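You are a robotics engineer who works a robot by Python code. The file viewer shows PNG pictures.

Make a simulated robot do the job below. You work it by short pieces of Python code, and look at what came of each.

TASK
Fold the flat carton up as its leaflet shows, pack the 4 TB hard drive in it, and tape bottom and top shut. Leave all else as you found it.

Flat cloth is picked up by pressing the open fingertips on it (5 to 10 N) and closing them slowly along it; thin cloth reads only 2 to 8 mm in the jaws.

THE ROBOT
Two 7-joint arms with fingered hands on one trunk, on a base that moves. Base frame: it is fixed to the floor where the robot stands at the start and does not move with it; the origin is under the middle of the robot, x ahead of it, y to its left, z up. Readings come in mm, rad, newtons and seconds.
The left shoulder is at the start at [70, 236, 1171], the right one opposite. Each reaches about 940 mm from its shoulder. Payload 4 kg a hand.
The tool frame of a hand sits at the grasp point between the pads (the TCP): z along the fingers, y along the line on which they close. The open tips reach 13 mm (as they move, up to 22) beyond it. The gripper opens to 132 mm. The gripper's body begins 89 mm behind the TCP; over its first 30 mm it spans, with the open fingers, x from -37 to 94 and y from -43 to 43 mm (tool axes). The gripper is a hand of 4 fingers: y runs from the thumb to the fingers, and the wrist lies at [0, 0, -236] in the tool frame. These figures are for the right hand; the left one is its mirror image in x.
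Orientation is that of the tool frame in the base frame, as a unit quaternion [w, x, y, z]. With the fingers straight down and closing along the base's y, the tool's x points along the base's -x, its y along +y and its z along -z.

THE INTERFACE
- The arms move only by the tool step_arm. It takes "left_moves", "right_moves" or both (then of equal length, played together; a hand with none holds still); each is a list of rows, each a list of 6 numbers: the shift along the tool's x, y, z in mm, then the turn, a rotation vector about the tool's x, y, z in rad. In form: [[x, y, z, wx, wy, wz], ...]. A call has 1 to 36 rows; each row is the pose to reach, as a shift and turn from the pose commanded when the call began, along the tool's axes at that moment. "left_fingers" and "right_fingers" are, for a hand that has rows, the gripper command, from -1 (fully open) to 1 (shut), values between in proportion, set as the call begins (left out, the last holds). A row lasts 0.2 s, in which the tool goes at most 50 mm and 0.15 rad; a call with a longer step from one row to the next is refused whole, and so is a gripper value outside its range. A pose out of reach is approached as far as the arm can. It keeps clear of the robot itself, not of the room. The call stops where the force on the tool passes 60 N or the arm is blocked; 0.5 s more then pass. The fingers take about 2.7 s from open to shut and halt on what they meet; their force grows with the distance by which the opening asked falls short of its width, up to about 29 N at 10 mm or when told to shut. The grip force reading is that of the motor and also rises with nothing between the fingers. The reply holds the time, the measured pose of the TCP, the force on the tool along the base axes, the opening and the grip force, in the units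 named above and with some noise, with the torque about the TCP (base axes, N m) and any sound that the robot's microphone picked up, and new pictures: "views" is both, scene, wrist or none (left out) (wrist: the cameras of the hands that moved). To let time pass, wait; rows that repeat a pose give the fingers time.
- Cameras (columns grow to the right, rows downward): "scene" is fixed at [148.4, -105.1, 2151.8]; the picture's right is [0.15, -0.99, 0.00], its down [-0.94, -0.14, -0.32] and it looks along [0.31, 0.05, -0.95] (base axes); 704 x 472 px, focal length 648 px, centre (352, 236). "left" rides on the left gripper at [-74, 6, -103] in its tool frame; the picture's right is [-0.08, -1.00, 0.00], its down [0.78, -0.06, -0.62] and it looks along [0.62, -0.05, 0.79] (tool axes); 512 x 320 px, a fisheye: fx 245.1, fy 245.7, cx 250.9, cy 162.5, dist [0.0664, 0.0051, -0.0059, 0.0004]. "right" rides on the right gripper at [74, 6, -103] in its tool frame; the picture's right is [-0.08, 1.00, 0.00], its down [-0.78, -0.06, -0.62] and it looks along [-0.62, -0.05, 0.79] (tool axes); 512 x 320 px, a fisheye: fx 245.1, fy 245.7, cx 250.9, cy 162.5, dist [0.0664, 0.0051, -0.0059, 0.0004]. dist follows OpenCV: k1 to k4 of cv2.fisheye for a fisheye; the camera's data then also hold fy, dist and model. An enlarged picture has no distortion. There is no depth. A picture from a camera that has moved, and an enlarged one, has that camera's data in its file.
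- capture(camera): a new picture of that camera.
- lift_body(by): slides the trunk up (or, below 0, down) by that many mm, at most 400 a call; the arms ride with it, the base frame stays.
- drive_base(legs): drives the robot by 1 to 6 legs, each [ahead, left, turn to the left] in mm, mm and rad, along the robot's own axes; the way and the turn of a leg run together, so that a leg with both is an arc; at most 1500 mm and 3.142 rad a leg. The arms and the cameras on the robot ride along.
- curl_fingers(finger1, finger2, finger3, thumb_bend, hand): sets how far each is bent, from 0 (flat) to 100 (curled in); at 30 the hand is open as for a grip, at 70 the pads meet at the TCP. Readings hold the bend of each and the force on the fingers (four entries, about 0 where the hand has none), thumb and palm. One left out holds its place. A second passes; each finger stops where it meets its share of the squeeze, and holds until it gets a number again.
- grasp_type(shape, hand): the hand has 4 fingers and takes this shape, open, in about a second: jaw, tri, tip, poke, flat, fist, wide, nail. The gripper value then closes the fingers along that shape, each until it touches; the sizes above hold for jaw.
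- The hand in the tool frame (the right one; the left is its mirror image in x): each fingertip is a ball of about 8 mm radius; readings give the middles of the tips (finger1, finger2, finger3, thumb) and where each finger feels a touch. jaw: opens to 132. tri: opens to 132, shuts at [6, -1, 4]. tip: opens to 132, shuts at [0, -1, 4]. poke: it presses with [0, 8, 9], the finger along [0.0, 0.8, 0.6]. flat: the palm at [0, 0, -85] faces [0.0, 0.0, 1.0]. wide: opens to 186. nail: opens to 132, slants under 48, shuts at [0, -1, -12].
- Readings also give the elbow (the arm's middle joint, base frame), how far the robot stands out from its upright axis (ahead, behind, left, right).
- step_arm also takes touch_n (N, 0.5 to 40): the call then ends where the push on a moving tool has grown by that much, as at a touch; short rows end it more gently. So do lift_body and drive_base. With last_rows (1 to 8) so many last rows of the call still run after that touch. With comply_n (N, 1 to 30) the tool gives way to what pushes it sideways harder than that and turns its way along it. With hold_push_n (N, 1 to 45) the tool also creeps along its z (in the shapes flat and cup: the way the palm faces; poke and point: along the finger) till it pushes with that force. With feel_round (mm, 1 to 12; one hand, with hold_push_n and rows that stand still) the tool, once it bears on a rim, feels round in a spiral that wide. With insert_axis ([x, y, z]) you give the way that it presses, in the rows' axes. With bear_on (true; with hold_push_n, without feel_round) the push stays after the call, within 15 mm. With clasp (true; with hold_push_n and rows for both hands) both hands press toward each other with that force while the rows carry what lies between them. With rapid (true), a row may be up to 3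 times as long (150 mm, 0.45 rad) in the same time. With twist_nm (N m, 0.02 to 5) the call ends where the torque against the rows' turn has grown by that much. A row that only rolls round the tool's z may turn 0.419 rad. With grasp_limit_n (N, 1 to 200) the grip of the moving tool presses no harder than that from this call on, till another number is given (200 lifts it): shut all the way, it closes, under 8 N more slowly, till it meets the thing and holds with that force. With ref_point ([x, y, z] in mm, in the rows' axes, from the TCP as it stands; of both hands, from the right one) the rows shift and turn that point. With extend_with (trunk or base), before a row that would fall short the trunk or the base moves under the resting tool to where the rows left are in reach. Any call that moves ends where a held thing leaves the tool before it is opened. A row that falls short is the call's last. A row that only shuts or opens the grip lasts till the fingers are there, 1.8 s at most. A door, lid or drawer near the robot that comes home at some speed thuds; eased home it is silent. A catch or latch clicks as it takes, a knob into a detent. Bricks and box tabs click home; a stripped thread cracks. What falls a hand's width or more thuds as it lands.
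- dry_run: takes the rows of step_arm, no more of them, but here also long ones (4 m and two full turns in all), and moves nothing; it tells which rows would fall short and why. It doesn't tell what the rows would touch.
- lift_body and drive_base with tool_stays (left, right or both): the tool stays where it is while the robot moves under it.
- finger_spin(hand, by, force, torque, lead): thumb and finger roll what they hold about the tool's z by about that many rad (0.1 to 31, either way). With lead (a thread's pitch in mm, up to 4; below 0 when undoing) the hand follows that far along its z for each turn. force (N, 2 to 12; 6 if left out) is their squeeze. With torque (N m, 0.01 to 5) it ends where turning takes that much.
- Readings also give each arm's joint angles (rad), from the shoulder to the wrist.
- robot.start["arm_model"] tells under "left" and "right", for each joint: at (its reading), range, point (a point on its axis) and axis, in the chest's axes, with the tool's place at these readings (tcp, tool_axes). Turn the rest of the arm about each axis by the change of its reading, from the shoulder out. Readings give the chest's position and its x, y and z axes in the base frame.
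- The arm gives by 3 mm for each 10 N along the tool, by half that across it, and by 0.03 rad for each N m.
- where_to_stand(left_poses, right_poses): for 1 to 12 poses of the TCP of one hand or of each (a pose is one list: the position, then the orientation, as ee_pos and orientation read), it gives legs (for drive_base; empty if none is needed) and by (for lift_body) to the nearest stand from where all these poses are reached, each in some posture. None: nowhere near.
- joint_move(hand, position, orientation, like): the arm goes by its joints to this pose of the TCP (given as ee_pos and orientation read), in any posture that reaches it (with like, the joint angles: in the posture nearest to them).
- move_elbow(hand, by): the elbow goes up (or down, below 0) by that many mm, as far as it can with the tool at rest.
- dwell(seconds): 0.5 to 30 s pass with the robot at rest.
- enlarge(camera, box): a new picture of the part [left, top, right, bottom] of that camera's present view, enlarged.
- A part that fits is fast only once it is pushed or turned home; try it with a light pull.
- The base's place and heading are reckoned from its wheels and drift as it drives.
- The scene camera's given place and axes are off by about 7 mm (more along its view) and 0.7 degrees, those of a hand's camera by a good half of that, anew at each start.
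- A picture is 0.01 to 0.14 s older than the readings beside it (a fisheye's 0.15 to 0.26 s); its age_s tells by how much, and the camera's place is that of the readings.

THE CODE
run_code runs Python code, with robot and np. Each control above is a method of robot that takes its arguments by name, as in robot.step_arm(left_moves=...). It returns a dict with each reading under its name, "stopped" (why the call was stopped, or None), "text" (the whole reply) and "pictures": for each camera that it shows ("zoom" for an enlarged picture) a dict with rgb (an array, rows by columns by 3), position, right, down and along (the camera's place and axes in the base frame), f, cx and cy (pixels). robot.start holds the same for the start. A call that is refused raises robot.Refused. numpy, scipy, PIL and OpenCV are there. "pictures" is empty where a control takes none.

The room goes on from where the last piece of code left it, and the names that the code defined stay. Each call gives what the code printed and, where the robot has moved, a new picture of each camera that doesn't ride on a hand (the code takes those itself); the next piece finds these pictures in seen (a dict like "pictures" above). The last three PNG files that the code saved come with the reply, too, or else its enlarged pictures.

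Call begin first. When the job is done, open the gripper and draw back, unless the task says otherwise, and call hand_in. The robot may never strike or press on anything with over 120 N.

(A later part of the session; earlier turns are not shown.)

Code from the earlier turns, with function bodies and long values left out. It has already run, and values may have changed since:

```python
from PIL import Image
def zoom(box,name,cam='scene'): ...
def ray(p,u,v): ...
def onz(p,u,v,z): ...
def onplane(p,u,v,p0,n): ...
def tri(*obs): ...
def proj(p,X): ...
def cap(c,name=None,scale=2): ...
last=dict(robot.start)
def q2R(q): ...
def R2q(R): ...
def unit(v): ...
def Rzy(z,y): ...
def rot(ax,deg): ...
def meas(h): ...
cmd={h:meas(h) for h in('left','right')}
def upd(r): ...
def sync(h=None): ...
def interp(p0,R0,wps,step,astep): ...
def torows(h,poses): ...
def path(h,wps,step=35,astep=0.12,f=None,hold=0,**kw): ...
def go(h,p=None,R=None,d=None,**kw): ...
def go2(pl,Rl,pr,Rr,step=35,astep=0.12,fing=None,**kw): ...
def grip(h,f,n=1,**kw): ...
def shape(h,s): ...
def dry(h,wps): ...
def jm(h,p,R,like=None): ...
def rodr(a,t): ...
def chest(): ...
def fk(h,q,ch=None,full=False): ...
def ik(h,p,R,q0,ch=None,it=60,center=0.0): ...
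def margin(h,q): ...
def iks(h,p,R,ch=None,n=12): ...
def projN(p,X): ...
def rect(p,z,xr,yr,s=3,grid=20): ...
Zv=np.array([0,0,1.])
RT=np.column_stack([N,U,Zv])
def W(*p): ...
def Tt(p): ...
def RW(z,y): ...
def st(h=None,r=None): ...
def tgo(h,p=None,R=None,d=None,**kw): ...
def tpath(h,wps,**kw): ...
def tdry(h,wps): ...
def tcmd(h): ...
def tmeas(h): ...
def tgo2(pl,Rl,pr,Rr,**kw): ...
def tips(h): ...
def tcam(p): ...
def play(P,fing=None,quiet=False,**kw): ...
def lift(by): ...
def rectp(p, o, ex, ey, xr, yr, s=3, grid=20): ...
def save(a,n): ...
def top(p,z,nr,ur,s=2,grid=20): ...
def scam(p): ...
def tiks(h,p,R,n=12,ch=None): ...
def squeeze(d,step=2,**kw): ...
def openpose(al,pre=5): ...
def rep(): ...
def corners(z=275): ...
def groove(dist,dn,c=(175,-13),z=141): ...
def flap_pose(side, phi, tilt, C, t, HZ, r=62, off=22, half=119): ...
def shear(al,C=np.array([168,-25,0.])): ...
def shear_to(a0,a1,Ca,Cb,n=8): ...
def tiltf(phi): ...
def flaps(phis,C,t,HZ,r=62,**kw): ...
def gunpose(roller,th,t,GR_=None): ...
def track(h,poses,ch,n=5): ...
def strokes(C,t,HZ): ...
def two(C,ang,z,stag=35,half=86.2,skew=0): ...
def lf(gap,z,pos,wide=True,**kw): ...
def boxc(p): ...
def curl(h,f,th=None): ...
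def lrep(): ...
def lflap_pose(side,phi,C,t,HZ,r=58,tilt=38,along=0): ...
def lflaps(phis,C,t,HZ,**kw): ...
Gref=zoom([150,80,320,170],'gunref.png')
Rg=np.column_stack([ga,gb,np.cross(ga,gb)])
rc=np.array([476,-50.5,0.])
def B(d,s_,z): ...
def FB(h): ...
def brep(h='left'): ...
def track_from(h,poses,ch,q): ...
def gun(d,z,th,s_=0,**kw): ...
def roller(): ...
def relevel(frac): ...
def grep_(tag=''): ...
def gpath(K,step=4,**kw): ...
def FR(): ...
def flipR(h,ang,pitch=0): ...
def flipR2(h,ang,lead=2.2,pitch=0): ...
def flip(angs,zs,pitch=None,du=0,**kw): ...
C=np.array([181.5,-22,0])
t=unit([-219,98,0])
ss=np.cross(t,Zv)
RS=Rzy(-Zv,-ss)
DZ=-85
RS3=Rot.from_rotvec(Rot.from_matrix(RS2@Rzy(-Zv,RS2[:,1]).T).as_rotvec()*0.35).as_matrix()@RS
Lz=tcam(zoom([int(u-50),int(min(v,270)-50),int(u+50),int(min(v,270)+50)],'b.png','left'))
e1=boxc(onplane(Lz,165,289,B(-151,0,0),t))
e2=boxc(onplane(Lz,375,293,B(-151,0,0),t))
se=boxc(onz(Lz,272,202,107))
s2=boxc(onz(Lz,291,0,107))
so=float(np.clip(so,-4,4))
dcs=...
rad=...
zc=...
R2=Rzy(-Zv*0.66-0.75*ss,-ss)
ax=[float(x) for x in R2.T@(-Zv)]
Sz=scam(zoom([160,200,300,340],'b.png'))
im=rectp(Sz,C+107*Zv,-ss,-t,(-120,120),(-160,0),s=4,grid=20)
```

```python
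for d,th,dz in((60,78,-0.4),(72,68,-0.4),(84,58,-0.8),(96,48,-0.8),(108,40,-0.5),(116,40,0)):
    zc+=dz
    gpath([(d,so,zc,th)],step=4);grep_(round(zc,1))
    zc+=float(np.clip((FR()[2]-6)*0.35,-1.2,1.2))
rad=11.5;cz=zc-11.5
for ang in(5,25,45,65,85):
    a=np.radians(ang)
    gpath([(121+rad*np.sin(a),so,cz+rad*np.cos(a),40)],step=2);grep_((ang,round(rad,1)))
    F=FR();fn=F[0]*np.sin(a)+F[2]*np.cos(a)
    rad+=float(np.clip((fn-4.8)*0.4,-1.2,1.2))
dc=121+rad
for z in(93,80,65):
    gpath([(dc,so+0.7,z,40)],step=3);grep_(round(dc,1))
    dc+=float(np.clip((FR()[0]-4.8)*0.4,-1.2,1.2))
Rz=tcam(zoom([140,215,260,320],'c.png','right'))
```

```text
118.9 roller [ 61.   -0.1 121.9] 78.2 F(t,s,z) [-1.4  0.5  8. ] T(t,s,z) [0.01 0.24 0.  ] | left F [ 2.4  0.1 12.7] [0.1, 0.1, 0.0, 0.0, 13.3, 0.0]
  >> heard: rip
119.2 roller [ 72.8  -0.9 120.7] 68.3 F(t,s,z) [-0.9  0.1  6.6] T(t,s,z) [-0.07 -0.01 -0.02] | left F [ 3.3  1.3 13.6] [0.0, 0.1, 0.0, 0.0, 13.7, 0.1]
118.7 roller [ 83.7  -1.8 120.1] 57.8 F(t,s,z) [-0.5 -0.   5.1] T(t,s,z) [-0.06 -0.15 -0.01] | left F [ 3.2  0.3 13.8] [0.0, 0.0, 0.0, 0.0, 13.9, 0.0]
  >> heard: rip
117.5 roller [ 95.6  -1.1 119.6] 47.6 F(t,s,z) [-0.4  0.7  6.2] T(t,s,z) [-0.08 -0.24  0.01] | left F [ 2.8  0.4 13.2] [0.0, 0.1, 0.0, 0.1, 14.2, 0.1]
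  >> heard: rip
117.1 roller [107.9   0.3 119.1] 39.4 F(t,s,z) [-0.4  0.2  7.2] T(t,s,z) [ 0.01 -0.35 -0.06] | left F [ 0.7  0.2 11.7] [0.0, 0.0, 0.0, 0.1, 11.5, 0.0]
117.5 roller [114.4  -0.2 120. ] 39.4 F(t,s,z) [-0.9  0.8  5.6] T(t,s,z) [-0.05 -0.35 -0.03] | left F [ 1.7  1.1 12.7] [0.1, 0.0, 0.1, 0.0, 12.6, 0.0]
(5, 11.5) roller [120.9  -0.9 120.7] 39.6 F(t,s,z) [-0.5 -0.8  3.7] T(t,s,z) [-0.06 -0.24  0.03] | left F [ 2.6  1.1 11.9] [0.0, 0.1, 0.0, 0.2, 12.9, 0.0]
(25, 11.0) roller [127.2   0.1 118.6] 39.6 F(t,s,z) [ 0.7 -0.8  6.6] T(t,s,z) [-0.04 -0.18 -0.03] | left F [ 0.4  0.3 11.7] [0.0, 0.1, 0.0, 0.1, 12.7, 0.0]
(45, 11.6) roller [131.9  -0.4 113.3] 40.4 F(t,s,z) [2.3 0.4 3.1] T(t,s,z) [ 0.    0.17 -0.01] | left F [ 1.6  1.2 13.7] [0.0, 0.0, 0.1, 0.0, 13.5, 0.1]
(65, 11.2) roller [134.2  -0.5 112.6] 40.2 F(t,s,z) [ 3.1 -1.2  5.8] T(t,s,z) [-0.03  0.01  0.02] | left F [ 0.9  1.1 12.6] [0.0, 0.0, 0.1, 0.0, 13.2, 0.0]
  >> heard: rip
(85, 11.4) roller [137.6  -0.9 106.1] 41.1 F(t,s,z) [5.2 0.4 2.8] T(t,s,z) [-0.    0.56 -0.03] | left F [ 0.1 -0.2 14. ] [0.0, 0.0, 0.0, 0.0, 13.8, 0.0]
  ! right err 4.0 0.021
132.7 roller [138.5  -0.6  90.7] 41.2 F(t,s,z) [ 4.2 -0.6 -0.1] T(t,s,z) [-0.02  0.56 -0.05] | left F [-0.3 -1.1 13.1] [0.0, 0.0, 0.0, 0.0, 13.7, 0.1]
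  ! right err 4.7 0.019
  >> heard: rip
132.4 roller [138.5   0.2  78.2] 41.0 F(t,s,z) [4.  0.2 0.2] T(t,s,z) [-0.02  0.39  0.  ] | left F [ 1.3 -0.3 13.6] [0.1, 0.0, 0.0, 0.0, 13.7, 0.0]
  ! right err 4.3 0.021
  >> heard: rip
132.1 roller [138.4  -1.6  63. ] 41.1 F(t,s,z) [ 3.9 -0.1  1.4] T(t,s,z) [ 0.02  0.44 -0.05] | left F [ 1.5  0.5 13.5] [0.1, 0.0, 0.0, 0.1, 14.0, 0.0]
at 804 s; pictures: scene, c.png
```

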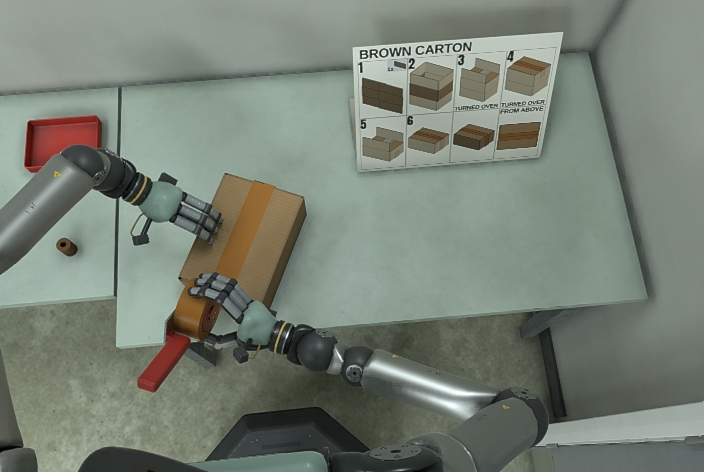

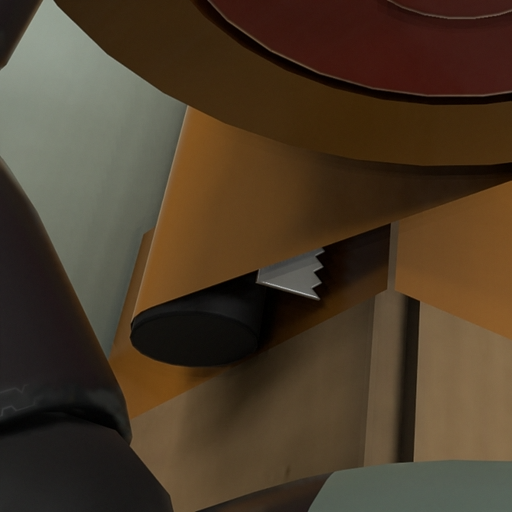

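```python
gpath([(dc,so+0.7,46,40)],step=3);grep_()
cut=False
for th in(44,47,50,53,56):
    r=gpath([(dc,so+0.7,46,th)],step=2);grep_(th)
    if 'snap' in r['text']:cut=True;break
    if FR()[0]>9:break
if cut:
    gpath([(dc+14,so,46,th)],step=2);grep_()
    gpath([(dc+45,so,52,th)],step=5);grep_()
Rz=tcam(zoom([120,200,300,320],'b.png','right'))
```

```text
! right err 4.6 0.024
  >> heard: snap, rip
 roller [138.7  -0.2  44. ] 41.4 F(t,s,z) [ 5.1 -0.6  0.1] T(t,s,z) [ 0.02  0.57 -0.04] | left F [ 0.3 -1.1 14.3] [0.0, 0.0, 0.1, 0.1, 14.0, 0.0]
  ! right err 4.4 0.021
44 roller [138.1  -1.3  43.7] 45.2 F(t,s,z) [ 4.9 -0.2  1.8] T(t,s,z) [ 0.    0.52 -0.02] | left F [ 2.3  0.4 13.3] [0.0, 0.1, 0.1, 0.0, 13.7, 0.1]
  ! right err 4.7 0.018
  >> heard: snap
47 roller [138.3  -0.   45. ] 48.0 F(t,s,z) [ 5.9 -0.5  2.1] T(t,s,z) [0.03 0.41 0.02] | left F [-0.4 -0.4 11.9] [0.1, 0.0, 0.0, 0.0, 12.9, 0.0]
 roller [145.2  -0.5  46. ] 47.3 F(t,s,z) [-0.2  0.4 -0.1] T(t,s,z) [0.03 0.   0.02] | left F [ 0.7  1.2 14.8] [0.0, 0.2, 0.1, 0.1, 13.0, 0.0]
 roller [177.    0.5  52.2] 47.3 F(t,s,z) [ 0.1 -0.1  0.2] T(t,s,z) [-0.03 -0.02 -0.03] | left F [ 0.3  0.8 12.8] [0.0, 0.0, 0.1, 0.0, 13.0, 0.1]
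at 813 s; pictures: scene, b.png
```

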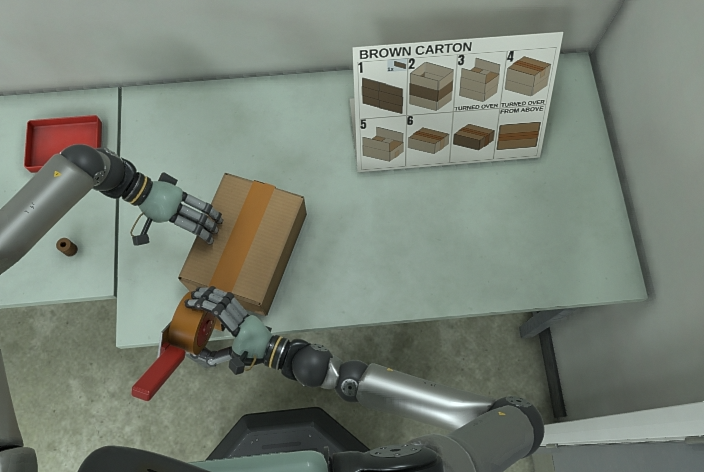

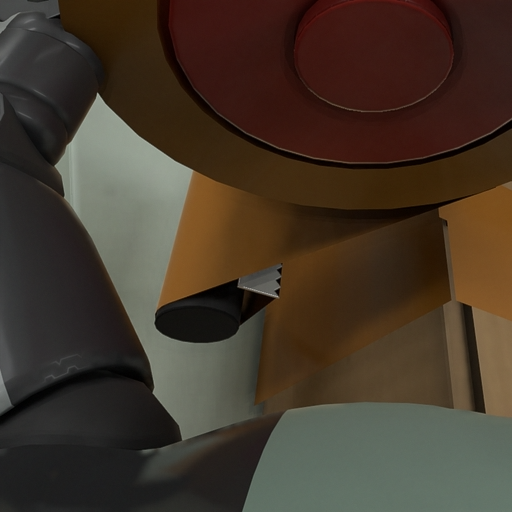

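```python
gpath([(dc+55,0,130,60),(dc-10,-230,200,80)],step=25)
sync('left');tgo('left',d=[0,0,70],step=10,quiet=True)
Rv2=Rzy(-Zv-0.45*t,-ss)
tpath('left',[(B(80,40,220),RS),(B(170,0,150),Rv2),(B(175,0,90),Rv2)],f=-1,grasp_limit_n=200)
Lc=tcam(cap('left','c.png'))
u,v=proj(Lc,B(122,0,55));Lz=tcam(zoom([int(u-80),int(v-80),int(u+80),int(v+80)],'b.png','left'))
save(rectp(Lz,B(123,0,0),-ss,Zv,(-90,90),(-15,125),s=4,grid=10),'a.png')
```

```text
! left err 5.2 0.002
left p [23.9 49.1 87.5] z [ 0.37 -0.16 -0.91] y [-0.4  -0.91  0.  ] F [-0.5 -0.6  0.2] T [0.01 0.02 0.01] gap 132.0 gf 0.1 ff [0.0, 0.1, 0.0, 0.0, 0.0, 0.0] q [ 1.61  0.44 -2.14  2.28 -0.97 -0.73  1.25]
at 824 s; pictures: scene, c.png, b.png, a.png
```

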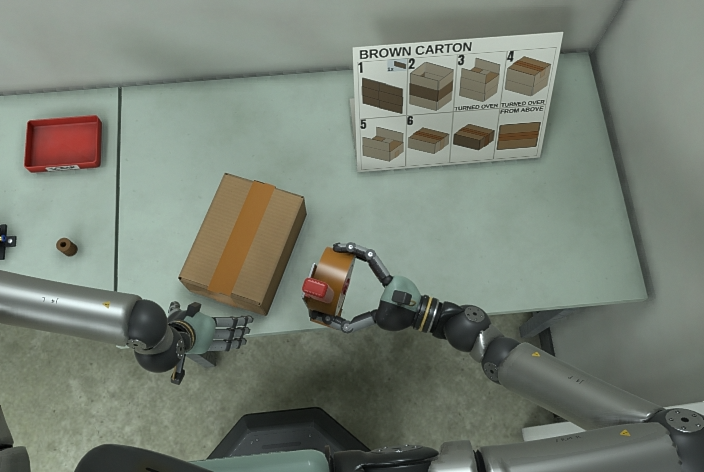

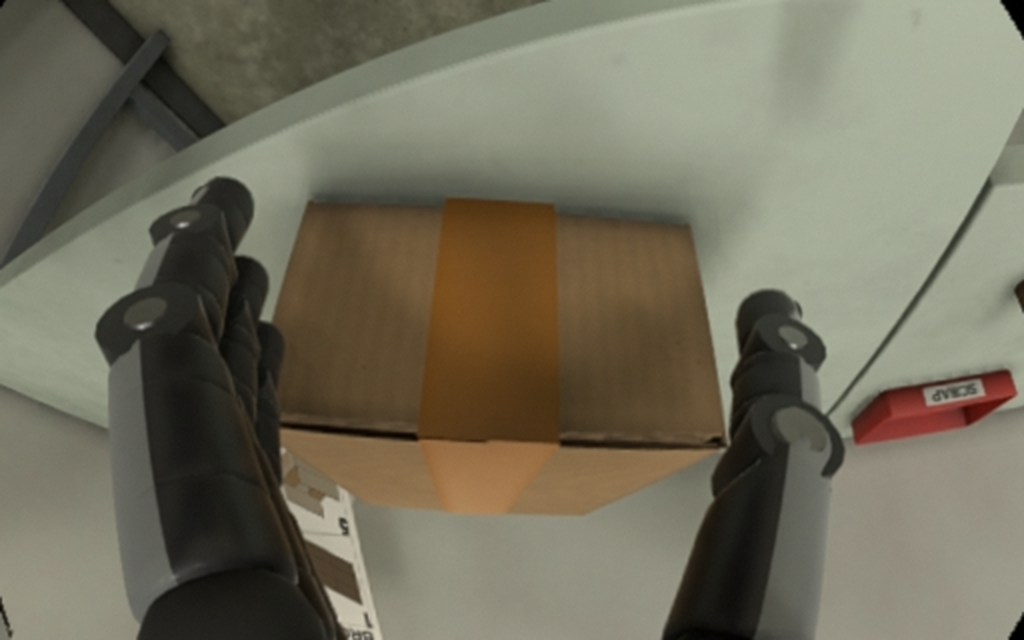

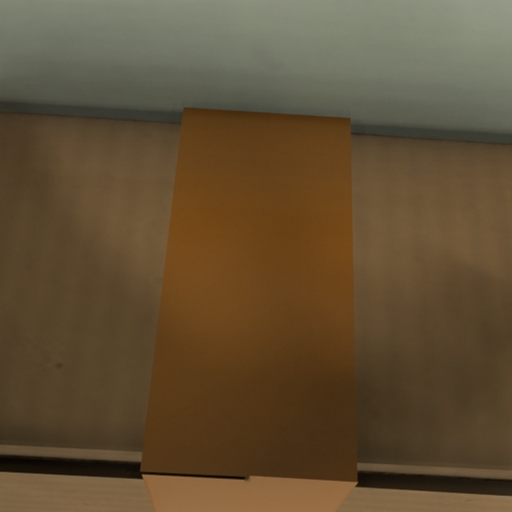

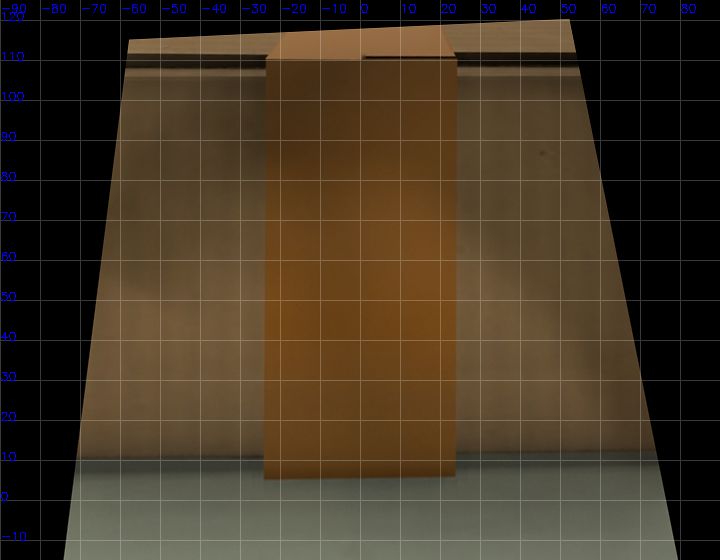

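```python
st()
print(tcmd('left'), tcmd('right'))
print(Rg, rc)
p=cap('scene','a.png')
```

```text
left p [23.9 49.1 87.5] z [ 0.37 -0.16 -0.91] y [-0.4  -0.91  0.  ] F [-0.5 -0.6  0.2] T [0.01 0.02 0.01] gap 132.0 gf 0.1 ff [0.0, 0.1, 0.0, 0.0, 0.0, 0.0] q [ 1.61  0.44 -2.14  2.28 -0.97 -0.73  1.25]
right p [  21.1 -193.3  310.7] z [0.41 0.91 0.  ] y [ 0.9  -0.4   0.17] F [ 0.7 -0.1 -3.6] T [ 0.   -0.08  0.02] gap 90.9 gf 29.2 ff [10.7, 11.0, 11.4, 0.0, 31.5, 0.1] q [ 0.1   1.67 -0.96  2.32  0.45  0.55  2.42]
(array([21.764, 49.48 , 90.   ]), array([[ 0.832, -0.408,  0.375],
       [-0.372, -0.913, -0.168],
       [ 0.41 ,  0.   , -0.912]])) (array([  19.834, -194.513,  309.421]), array([[-0.159,  0.899,  0.408],
       [ 0.071, -0.402,  0.913],
       [ 0.985,  0.174, -0.   ]]))
[[-0.055  0.998  0.   ]
 [ 0.998  0.055  0.   ]
 [ 0.     0.    -1.   ]] [476.  -50.5   0. ]
at 824 s; pictures: a.png
```

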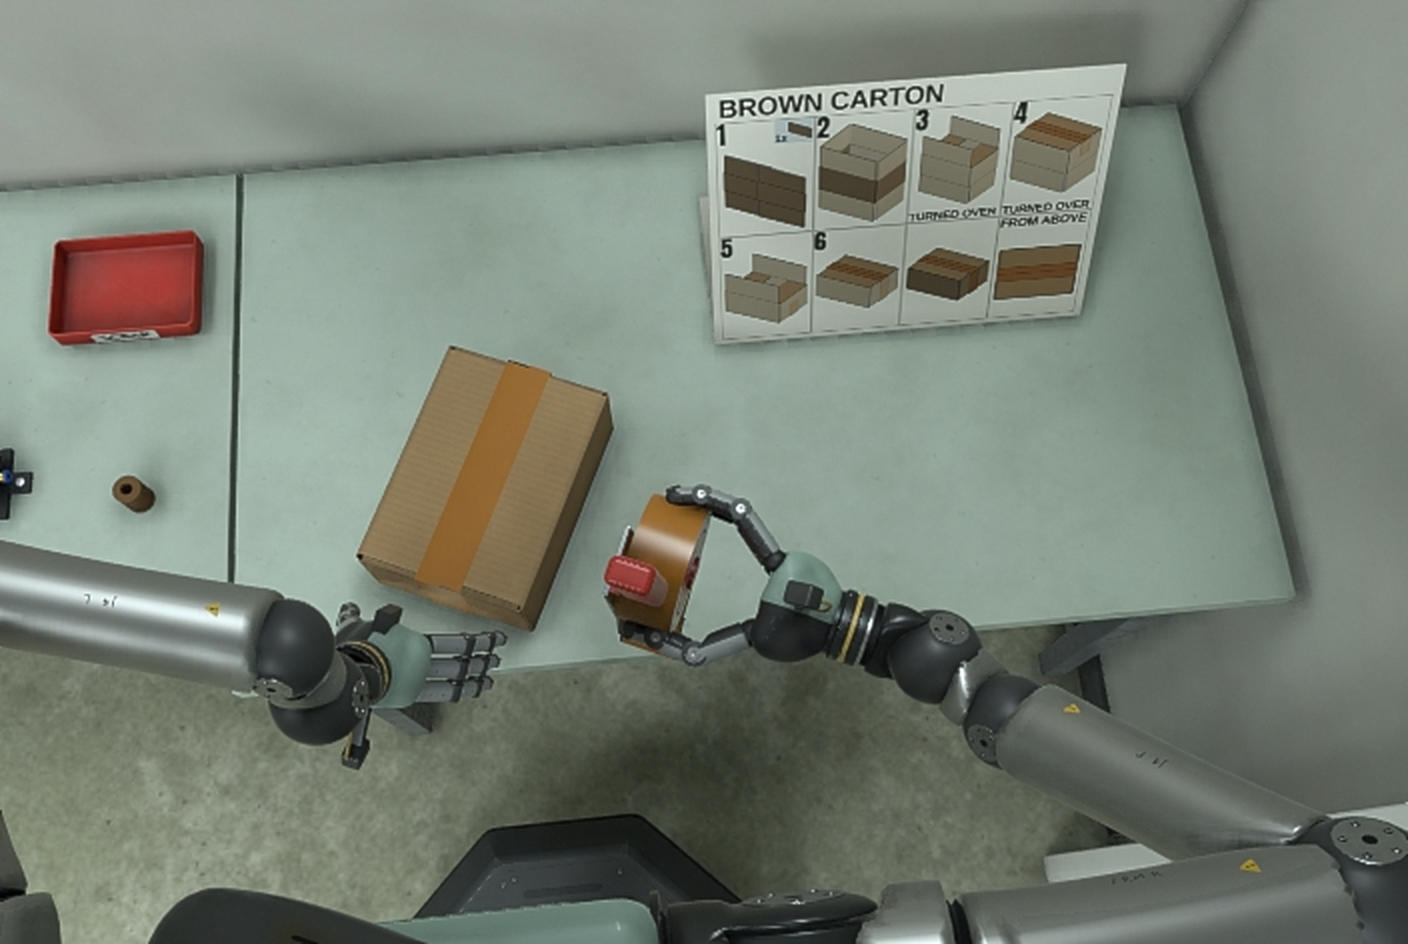

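```python
print(B(170,0,200), B(0,0,0), B(122,-230,200))
print(Tt(last['chest position']))
R0=tcmd('left')[1]
wps=[(np.array([0,60,130.]),R0),(np.array([0,70,220.]),R0),(np.array([60,230,370.]),Rzy([0.3,-0.3,-1],[0,-1,0]))]
tdry('left',wps)
```

```text
[ 26.328  47.438 200.   ] [181.5 -22.    0. ] [ -23.804 -182.107  200.   ]
[-378.556  -25.357  509.4  ]
left hand would fall short: row 2, 3 (row 2: joint 4, 5 at its end (1 is at the shoulder); short by 33.0 mm and 0.0 rad; another posture of the arm reaches the last pose; with extend_with the robot looks for a place from which the rows are in reach)
left fingertips at the last pose, as now bent (base frame): [[341.0, 303.0, 1172.0], [363.0, 308.0, 1177.0], [385.0, 313.0, 1184.0], [339.0, 450.0, 1139.0]]
at 824 s; pictures: scene
```

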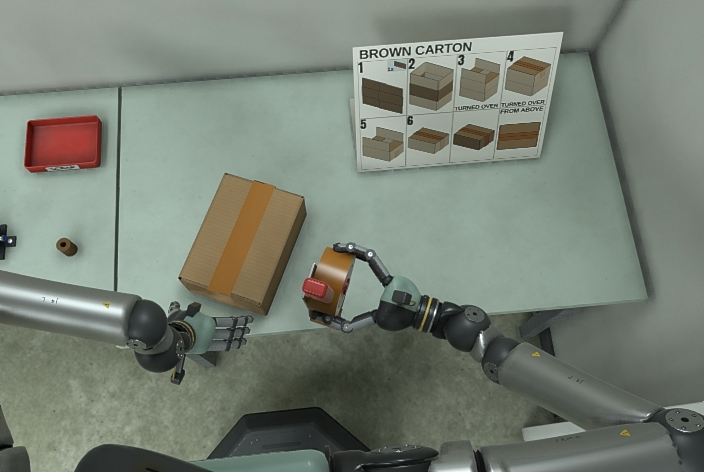

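```python
lift(85)
st()
R0=tcmd('left')[1]
for wps in ([(np.array([30,110,230.]),R0),(np.array([60,230,370.]),Rzy([0.3,-0.3,-1],[0,-1,0]))],
            [(np.array([30,110,230.]),R0),(np.array([60,230,300.]),Rzy([0.4,-0.3,-1],[0,-1,0]))]):
    tdry('left',wps)
```

```text
chest [-377.  -26.  591.]
left p [ 23.9  50.  170.3] z [ 0.37 -0.16 -0.91] y [-0.4  -0.92  0.  ] F [ 0.6 -0.5  0.5] T [ 0.01 -0.03  0.  ] gap 132.0 gf 0.0 ff [0.1, 0.0, 0.0, 0.0, 0.0, 0.0] q [ 1.61  0.44 -2.14  2.28 -0.98 -0.72  1.25]
right p [  21.7 -194.7  392.8] z [0.41 0.91 0.  ] y [ 0.9  -0.4   0.17] F [-0.2 -0.1 -4. ] T [ 0.02 -0.06  0.  ] gap 90.9 gf 29.2 ff [10.8, 11.0, 11.3, 0.1, 31.6, 0.0] q [ 0.11  1.67 -0.97  2.32  0.45  0.55  2.42]
every row is in reach
left fingertips at the last pose, as now bent (base frame): [[341.0, 302.0, 1177.0], [362.0, 307.0, 1183.0], [384.0, 313.0, 1190.0], [339.0, 450.0, 1145.0]]
every row is in reach
left fingertips at the last pose, as now bent (base frame): [[340.0, 302.0, 1104.0], [362.0, 307.0, 1112.0], [382.0, 312.0, 1121.0], [341.0, 450.0, 1076.0]]
at 826 s; pictures: scene
```

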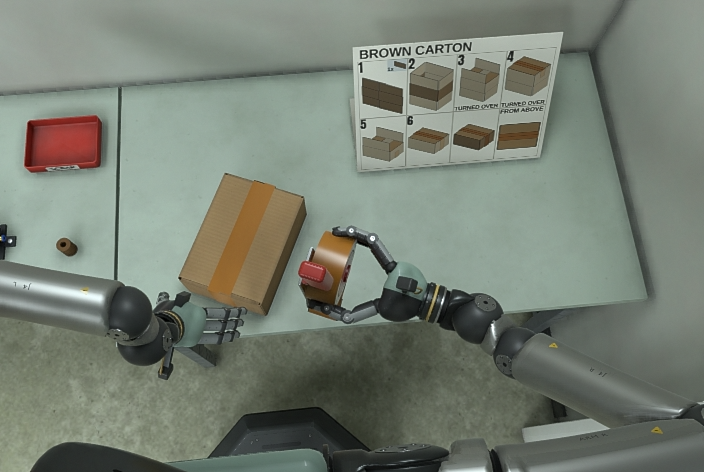

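```python
tpath('left',[(np.array([30,110,230.]),R0),(np.array([60,230,370.]),Rzy([0.3,-0.3,-1],[0,-1,0]))])
wpsR=[(np.array([120,-420,380.]),Rzy([0.1,0.5,-1],[0.5,1,0])),(np.array([120,-180,360.]),Rzy([0.15,0.1,-1],[0.77,0.64,0]))]
tdry('right',wpsR)
wpsR2=[(np.array([100,-260,390.]),Rzy([0.3,0.6,-0.7],[0.9,-0.1,0.1])),(np.array([120,-180,360.]),Rzy([0.15,0.1,-1],[0.77,0.64,0]))]
tdry('right',wpsR2)
wpsR3=[(np.array([100,-260,390.]),Rzy([0.3,0.6,-0.7],[0.9,-0.1,0.1])),(np.array([150,-200,360.]),Rzy([0.1,0.1,-1],[1,0.0,0]))]
tdry('right',wpsR3)
```

```text
left p [ 58.3 229.3 371.2] z [ 0.27 -0.28 -0.92] y [-0.09 -0.96  0.27] F [ 0.9 -0.3 -0.3] T [-0.02 -0.    0.05] gap 132.0 gf 0.1 ff [0.0, 0.1, 0.1, 0.0, 0.0, 0.0] q [ 2.2   1.27 -2.02  2.37 -1.16  0.12  1.06]
every row is in reach
right fingertips at the last pose, as now bent (base frame): [[519.0, 52.0, 1165.0], [540.0, 42.0, 1166.0], [556.0, 26.0, 1166.0], [472.0, -51.0, 1146.0]]
every row is in reach
right fingertips at the last pose, as now bent (base frame): [[519.0, 52.0, 1165.0], [540.0, 42.0, 1166.0], [556.0, 26.0, 1166.0], [472.0, -51.0, 1146.0]]
every row is in reach
right fingertips at the last pose, as now bent (base frame): [[586.0, 18.0, 1163.0], [596.0, -3.0, 1162.0], [598.0, -26.0, 1159.0], [483.0, -30.0, 1151.0]]
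at 828 s; pictures: scene
```

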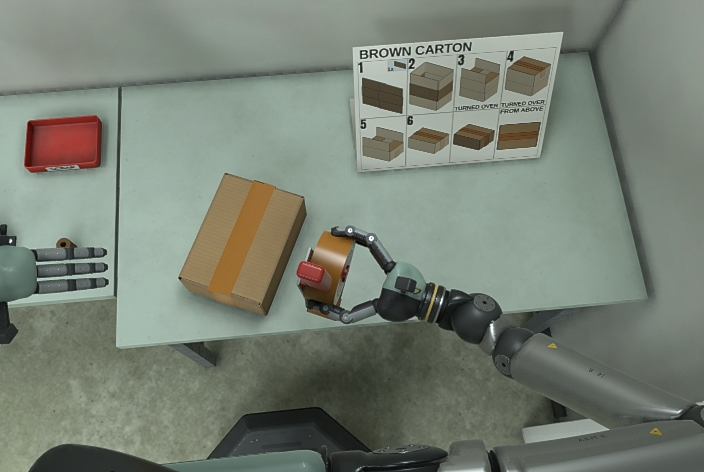

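```python
tpath('right',wpsR2,step=25,astep=0.09)
print(Tt(last['chest position']))
print([k for k in last.keys()])
```

```text
right p [ 119.  -180.   362.2] z [ 0.15  0.1  -0.98] y [0.76 0.63 0.17] F [ 0.5 -0.4 -3.8] T [-0.03 -0.07 -0.02] gap 91.0 gf 28.9 ff [10.7, 10.8, 11.2, 0.0, 31.0, 0.0] q [-0.82  2.53  0.85  2.12 -0.94  0.26  2.32]
[-376.571  -22.758  593.3  ]
['stopped', 'text', 'time', 'left_ee_pos', 'left_orientation', 'left_force', 'left_wrist_torque', 'left_finger_gap', 'left_grip_force', 'left_shape', 'left_bend', 'left_finger forces', 'left_fingertips', 'left_joint angles', 'left_elbow', 'right_ee_pos', 'right_orientation', 'right_force', 'right_wrist_torque', 'right_finger_gap', 'right_grip_force', 'right_shape', 'right_bend', 'right_finger forces', 'right_fingertips', 'right_joint angles', 'right_elbow', 'trunk travel left (down, up)', 'robot x, y, heading', 'stands out', 'chest position', 'chest axes', 'pictures', 'arm_model', 'left hand out of reach, approached as far as the arm can', "left joints allow a turn about the tool's z of", "right joints allow a turn about the tool's z of", 'right_touch', 'stopped in row 13 (right hand)', 'left_touch', 'stopped in row 5 (left hand)', 'stopped in row 6 (left hand)', 'left_mean force', 'right_mean force', 'stopped in row 3 (left hand)', 'right hand out of reach, approached as far as the arm can', 'left_still pressing with', 'heard', 'stopped in row 11 (right hand)', 'stopped in row 23 (left hand)']
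at 834 s; pictures: scene
```

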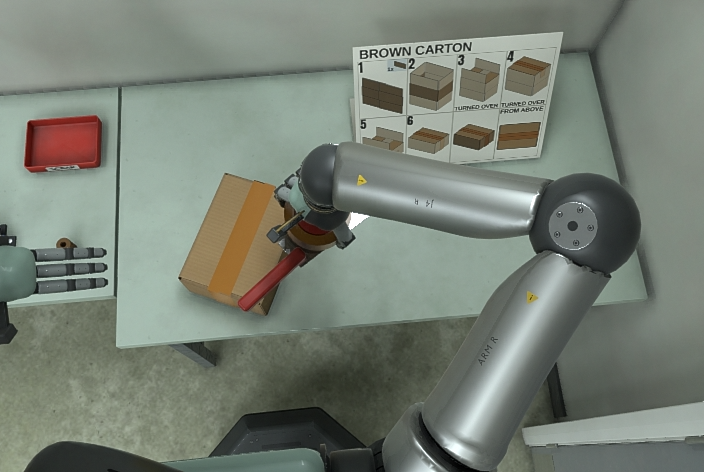

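```python
print(Tt(last['left_elbow']),Tt(last['right_elbow']),last['stands out'],last['robot x, y, heading'])
print(RT)
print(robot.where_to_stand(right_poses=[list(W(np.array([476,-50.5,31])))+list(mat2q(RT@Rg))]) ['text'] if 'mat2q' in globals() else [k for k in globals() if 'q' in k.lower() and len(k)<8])
```

```text
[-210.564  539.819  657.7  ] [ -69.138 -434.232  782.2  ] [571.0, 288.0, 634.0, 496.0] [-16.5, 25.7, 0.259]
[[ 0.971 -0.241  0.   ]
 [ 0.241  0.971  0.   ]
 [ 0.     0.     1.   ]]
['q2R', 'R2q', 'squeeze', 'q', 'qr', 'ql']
at 834 s; pictures: none, as the robot has not moved
```

```python
r=upd(robot.drive_base(legs=[[43,0,0],[0,0,0.838]]));sync()
print(r['stopped'],last['robot x, y, heading'],Tt(last['chest position']))
st()
print(Tt(last['left_elbow']),Tt(last['right_elbow']))
tdry('right',[(np.array([380,-20,320.]),Rg),(rc+[0,0,200],Rg),(rc+[0,0,31],Rg)])
```

```text
None [23.9, 41.1, 1.088] [-334.982  -19.171  592.9  ]
left p [-227.8  471.9  369.2] z [ 0.39  0.01 -0.92] y [ 0.65 -0.71  0.27] F [ 1.  -0.7  0.6] T [-0.02 -0.    0.  ] gap 132.0 gf 0.1 ff [0.1, 0.0, 0.1, 0.0, 0.0, 0.1] q [ 2.19  1.28 -2.02  2.37 -1.16  0.11  1.06]
right p [115.2 239.7 360.8] z [ 0.03  0.17 -0.98] y [0.05 0.98 0.17] F [ 0.4  1.  -4.4] T [ 0.02 -0.07  0.01] gap 91.0 gf 29.1 ff [10.6, 10.6, 11.1, 0.0, 30.7, 0.0] q [-0.82  2.53  0.85  2.11 -0.94  0.26  2.32]
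[-635.003  483.194  656.   ] [173.295 -73.097 781.3  ]
right hand would fall short: row 3 (row 3: joint 1, 7 at its end (1 is at the shoulder); short by 145.0 mm and 0.0 rad; another posture of the arm reaches the last pose; with extend_with the robot looks for a place from which the rows are in reach)
right fingertips at the last pose, as now bent (base frame): [[866.0, 245.0, 826.0], [878.0, 225.0, 826.0], [881.0, 201.0, 826.0], [766.0, 190.0, 826.0]]
at 837 s; pictures: scene
```

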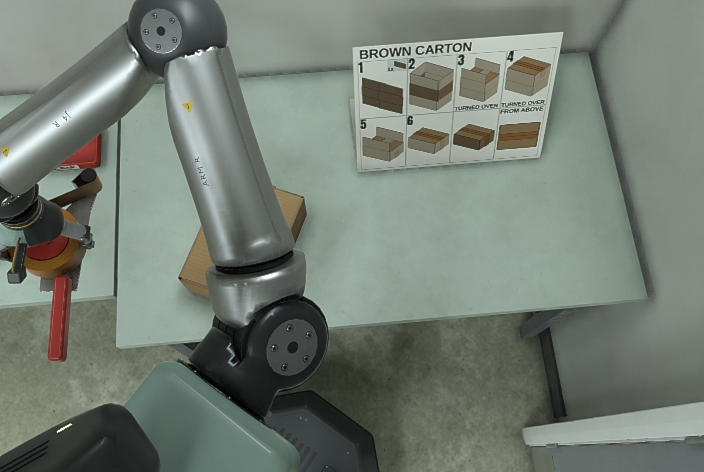

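```python
for j in robot.start['arm_model']['right']['joints'] if 'joints' in robot.start['arm_model']['right'] else []: print(j['range'])
for p_ in ([380,-20,320.],rc+[0,0,200],rc+[0,0,31]):
    print(p_)
    for s_ in tiks('right',np.array(p_),Rg,n=30): print('  ',s_)
```

```text
[380, -20, 320.0]
   (0.26, array([ 1.95,  0.02,  1.92,  1.6 ,  1.2 ,  0.37, -2.4 ]), array([127.,  96., 712.]))
   (0.25, array([-0.61,  2.13,  0.23,  1.62, -1.09,  0.43,  2.75]), array([ 190., -218.,  732.]))
   (0.25, array([-0.61,  2.13,  0.23,  1.62, -1.09,  0.43,  2.75]), array([ 190., -218.,  732.]))
   (0.25, array([ 1.94,  0.01,  1.91,  1.6 ,  1.22,  0.36, -2.39]), array([127.,  96., 710.]))
   (0.24, array([-0.61,  2.13,  0.22,  1.62, -1.08,  0.43,  2.76]), array([ 191., -217.,  734.]))
   (0.23, array([ 1.93,  0.01,  1.9 ,  1.59,  1.23,  0.35, -2.39]), array([128.,  98., 706.]))
   (0.21, array([-0.58,  2.18,  0.15,  1.64, -1.01,  0.46,  2.79]), array([ 186., -210.,  746.]))
   (0.21, array([ 1.92,  0.01,  1.88,  1.59,  1.25,  0.34, -2.38]), array([127., 101., 702.]))
   (0.03, array([ 2.23,  1.22, -2.34,  1.55, -1.44,  0.22,  2.62]), array([ 205., -242.,  662.]))
   (0.03, array([ 2.23,  1.22, -2.34,  1.55, -1.44,  0.22,  2.62]), array([ 205., -242.,  662.]))
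   (0.03, array([ 2.23,  1.22, -2.34,  1.55, -1.44,  0.22,  2.62]), array([ 205., -242.,  662.]))
[476.  -50.5 200. ]
   (0.27, array([ 1.63,  0.38,  2.03,  0.95,  1.2 ,  0.32, -2.16]), array([207.,   8., 598.]))
   (0.23, array([ 1.61,  0.37,  1.99,  0.93,  1.23,  0.28, -2.13]), array([207.,   9., 592.]))
   (0.1, array([ 0.55,  0.46,  0.51,  1.2 ,  0.22, -1.91, -0.09]), array([132., -99., 348.]))
   (0.1, array([ 1.52,  0.36,  1.82,  0.86,  1.36,  0.11, -2.01]), array([205.,  10., 568.]))
   (0.1, array([ 0.56,  0.44,  0.6 ,  1.21, -0.01, -1.91,  0.08]), array([130., -94., 348.]))
   (0.1, array([ 0.56,  0.45,  0.55,  1.21,  0.12, -1.91, -0.02]), array([131., -97., 348.]))
   (0.09, array([ 0.55,  0.49,  0.43,  1.18,  0.45, -1.92, -0.26]), array([ 136., -105.,  352.]))
   (0.09, array([ 0.55,  0.48,  0.45,  1.19,  0.39, -1.92, -0.21]), array([ 135., -103.,  352.]))
   (0.09, array([ 1.44,  1.08, -1.65,  0.85, -1.38,  0.09,  2.14]), array([ 228., -177.,  566.]))
   (0.09, array([ 0.6 ,  0.41,  0.71,  1.19, -0.35, -1.91,  0.33]), array([132., -85., 350.]))
   (0.05, array([ 1.38,  1.08, -1.53,  0.82, -1.41,  0.02,  2.11]), array([ 227., -177.,  558.]))
   (0.05, array([ 1.37,  1.08, -1.51,  0.82, -1.42,  0.01,  2.1 ]), array([ 227., -177.,  556.]))
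   (0.04, array([ 1.36,  1.08, -1.48,  0.82, -1.43, -0.  ,  2.1 ]), array([ 227., -177.,  556.]))
   (0.03, array([-1.12,  2.27,  0.15,  1.15, -0.62,  0.64,  2.76]), array([ 226., -137.,  664.]))
   (0.03, array([-1.12,  2.52, -0.38,  1.22,  0.14,  0.71, -2.97]), array([216., -71., 686.]))
   (0.03, array([-1.12,  2.27,  0.15,  1.15, -0.62,  0.64,  2.76]), array([ 226., -137.,  664.]))
   (0.03, array([-1.12,  2.27,  0.15,  1.15, -0.62,  0.64,  2.76]), array([ 226., -137.,  664.]))
   (0.03, array([-1.12,  2.52, -0.38,  1.22,  0.14,  0.71, -2.97]), array([216., -71., 686.]))
   (0.03, array([-1.12,  2.52, -0.38,  1.22,  0.14,  0.71, -2.97]), array([216., -71., 686.]))
[476.  -50.5  31. ]
   (0.62, array([ 0.64,  0.4 ,  0.61,  0.67,  0.5 , -1.39, -0.4 ]), array([136., -68., 358.]))
   (0.6, array([ 0.68,  0.39,  0.62,  0.63,  0.59, -1.35, -0.5 ]), array([140., -63., 364.]))
   (0.59, array([ 0.54,  0.48,  0.58,  0.72, -0.34, -1.42,  0.39]), array([ 135., -110.,  350.]))
   (0.58, array([ 0.54,  0.47,  0.59,  0.73, -0.26, -1.43,  0.31]), array([ 132., -107.,  348.]))
   (0.57, array([ 0.57,  0.41,  0.6 ,  0.75,  0.16, -1.44, -0.08]), array([127., -87., 346.]))
   (0.57, array([ 0.54,  0.45,  0.6 ,  0.75, -0.12, -1.44,  0.18]), array([128., -99., 346.]))
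   (0.53, array([ 0.73,  0.39,  0.65,  0.56,  0.71, -1.29, -0.63]), array([148., -55., 376.]))
   (0.34, array([ 0.7 ,  0.69,  0.19,  0.37, -0.89, -1.1 ,  1.  ]), array([ 182., -128.,  410.]))
   (0.31, array([ 1.13,  0.73, -2.03,  0.34, -0.92,  0.54,  2.24]), array([205., -83., 464.]))
   (0.03, array([ 1.18,  0.61,  2.54,  0.36,  0.94,  0.51, -2.08]), array([206., -83., 466.]))
   (0.03, array([ 1.18,  0.61,  2.54,  0.36,  0.94,  0.51, -2.08]), array([206., -83., 466.]))
   (0.03, array([ 1.18,  0.61,  2.54,  0.36,  0.94,  0.51, -2.08]), array([206., -83., 466.]))
   (0.03, array([ 1.18,  0.61,  2.54,  0.36,  0.94,  0.51, -2.08]), array([206., -83., 466.]))
at 837 s; pictures: none, as the robot has not moved
```

```python
tpath('right',[(np.array([380,-20,320.]),Rg),(rc+[0,0,220],Rg)],step=25,astep=0.09)
print(Tt(last['chest position']),Tt(last['right_elbow']))
p=cap('scene','a.png')
pr_=cap('right','b.png')
Image.fromarray(Gref['rgb'] if isinstance(Gref,dict) else Gref).save('c.png')
```

```text
right p [475.1 -50.2 221. ] z [ 0.   -0.01 -1.  ] y [1.   0.06 0.  ] F [ 0.2 -0.  -4.6] T [-0.07 -0.01 -0.02] gap 91.0 gf 29.2 ff [10.4, 10.4, 10.6, 0.1, 29.3, 0.1] q [-1.14  2.16  0.44  1.12 -0.95  0.52  2.53]
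[-333.28  -21.86  592.9 ] [ 225.648 -167.282  656.2  ]
at 843 s; pictures: scene, a.png, b.png, c.png
```

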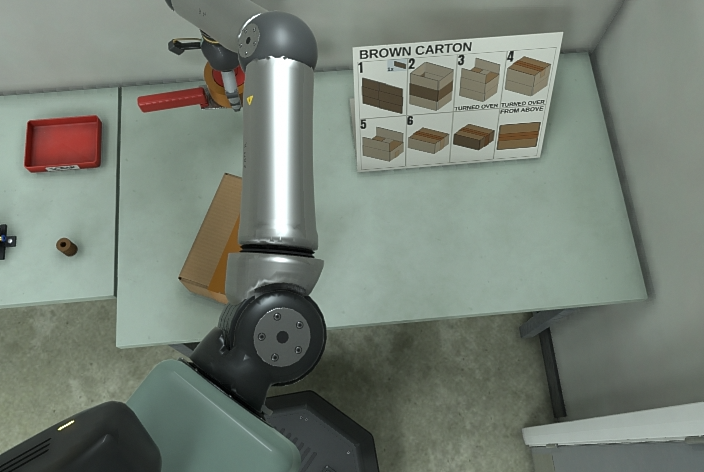

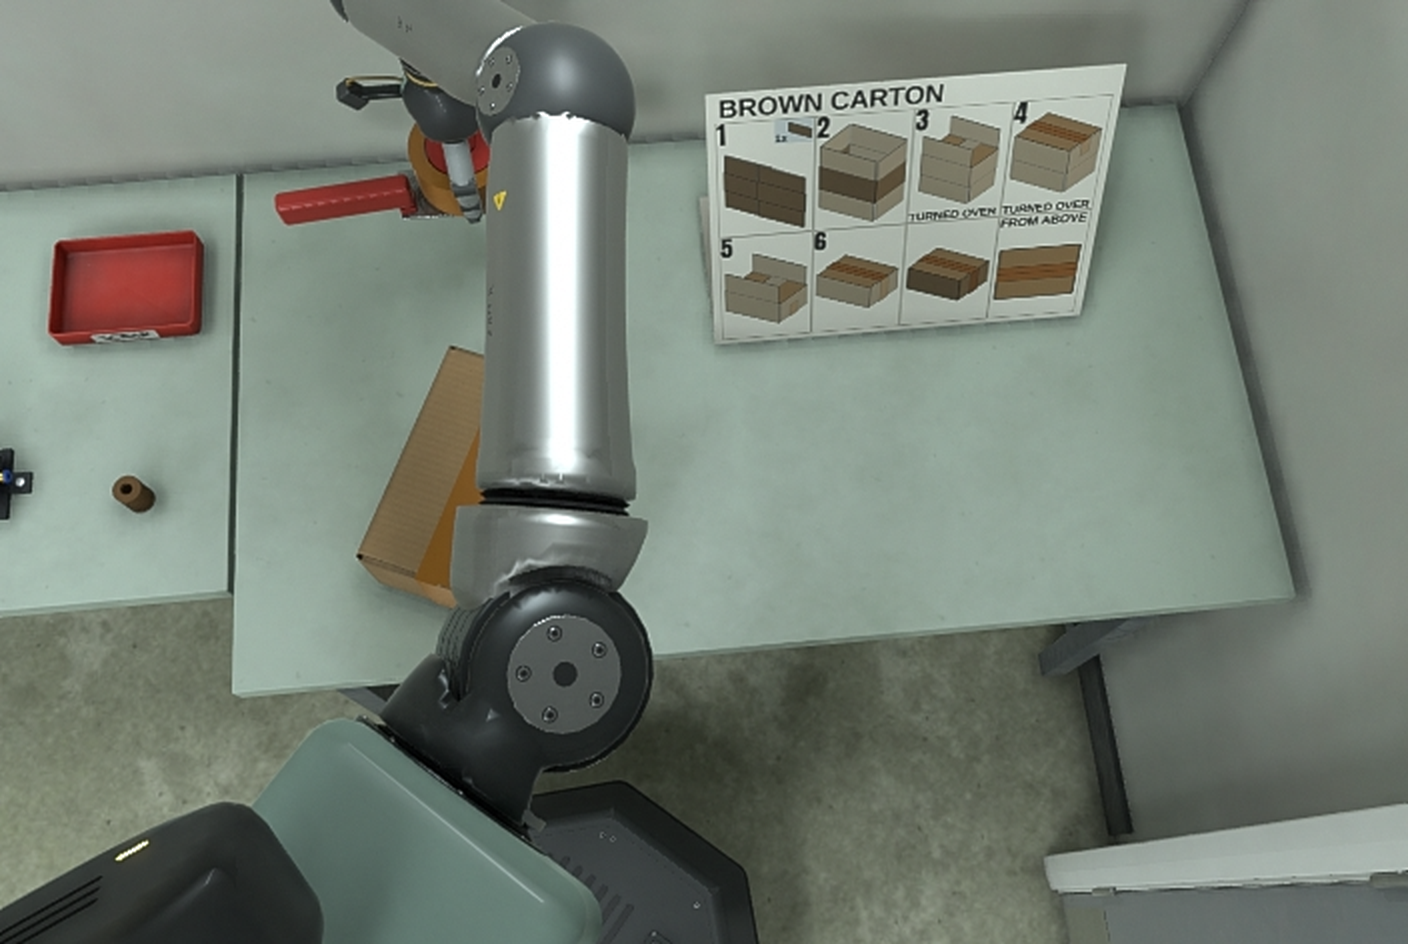

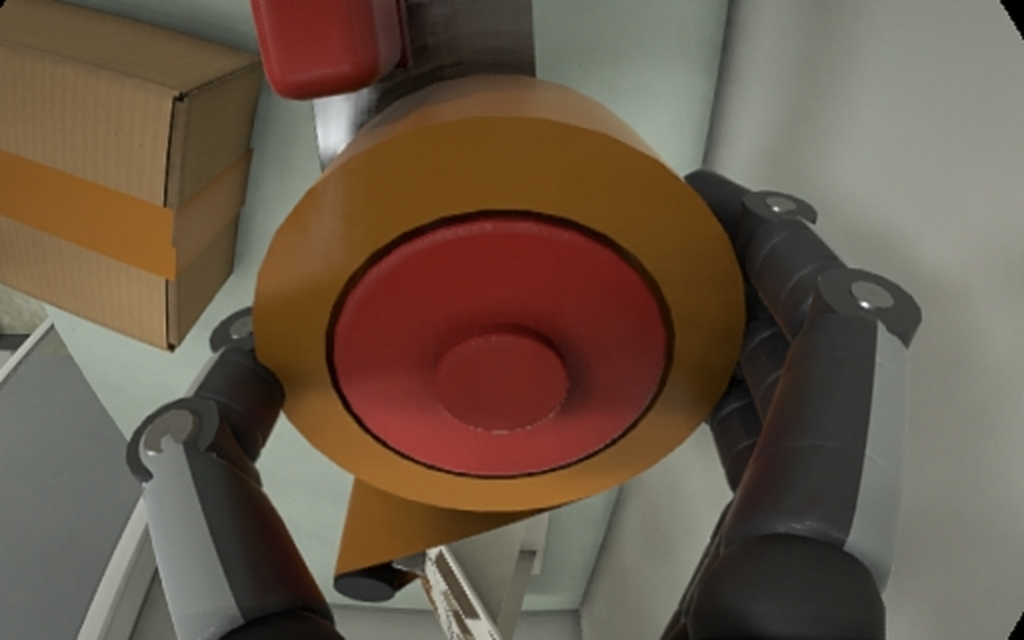

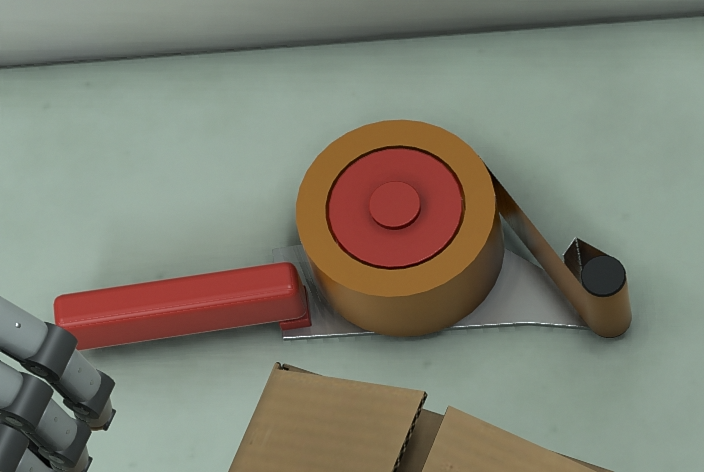

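```python
z1=zoom([70,20,160,180],'a.png','right')
G2=zoom([120,50,290,140],'b.png')
```

```text
at 843 s; pictures: a.png, b.png
```

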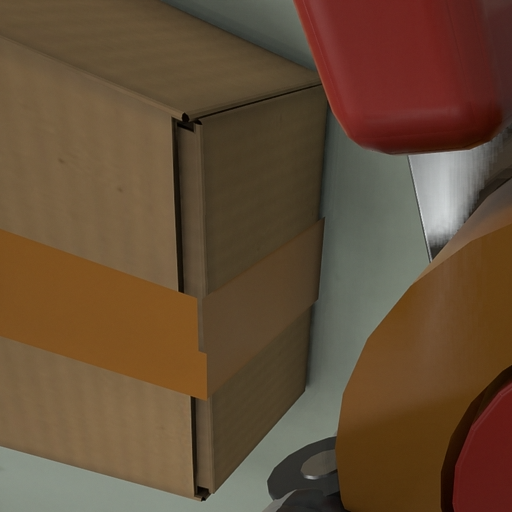

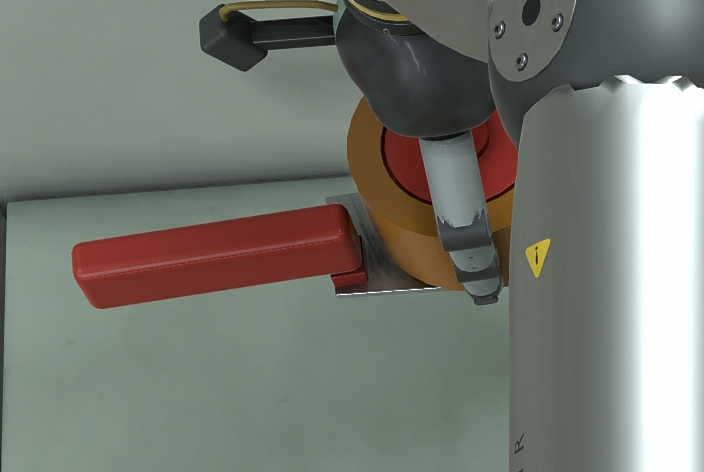

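```python
a=scam(Gref);b=scam(G2)
dz=tmeas('right')[0][2]-30.5
for (u0,v0),(u1,v1),z in (((57,297),(75,244),44),((292,263),(342,205),44),((283,339),(336,295),2),((272,249),(326,198),2)):
    A_=onz(a,u0,v0,z);B_=onz(b,u1,v1,z+dz);print(A_.round(0),B_.round(0),(A_-B_).round(0))
```

```text
[448. 155.  44.] [444. 153. 234.] [   4.    2. -190.]
[457.  28.  44.] [454.  27. 234.] [   3.    1. -190.]
[433.  42.   2.] [430.  39. 192.] [   3.    2. -190.]
[489.  46.   2.] [485.  43. 192.] [   4.    3. -190.]
at 843 s; pictures: none, as the robot has not moved
```

```python
tgo('right',d=[3,2,0])
r=upd(robot.lift_body(by=-160,touch_n=8));sync();print(r['stopped'],Tt(last['chest position']))
st()
p=cap('right','a.png')
tdry('right',[(tcmd('right')[0]-[0,0,35],tcmd('right')[1])])
```

```text
right p [480.3 -47.6 220.8] z [ 0.   -0.01 -1.  ] y [1.   0.06 0.  ] F [ 0.2 -0.4 -4.2] T [-0.07 -0.02  0.04] gap 91.0 gf 29.2 ff [10.5, 10.3, 10.7, 0.1, 29.3, 0.0] q [-1.15  2.17  0.44  1.1  -0.94  0.54  2.53]
None [-333.719  -20.721  436.6  ]
left p [-225.8  472.   209.8] z [ 0.39  0.01 -0.92] y [ 0.65 -0.71  0.27] F [ 1.4  0.8 -0.8] T [ 0.   -0.02 -0.02] gap 132.0 gf 0.1 ff [0.0, 0.0, 0.0, 0.0, 0.0, 0.0] q [ 2.18  1.28 -2.01  2.37 -1.16  0.11  1.06]
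right p [478.2 -47.   60.9] z [ 0.   -0.01 -1.  ] y [1.   0.06 0.  ] F [ 0.1  0.1 -4.4] T [-0.05 -0.02  0.01] gap 91.0 gf 29.2 ff [10.5, 10.9, 10.5, 0.0, 29.5, 0.0] q [-1.16  2.17  0.44  1.1  -0.94  0.53  2.53]
every row is in reach
right fingertips at the last pose, as now bent (base frame): [[866.0, 248.0, 820.0], [879.0, 227.0, 820.0], [881.0, 204.0, 820.0], [767.0, 193.0, 821.0]]
at 854 s; pictures: scene, a.png
```

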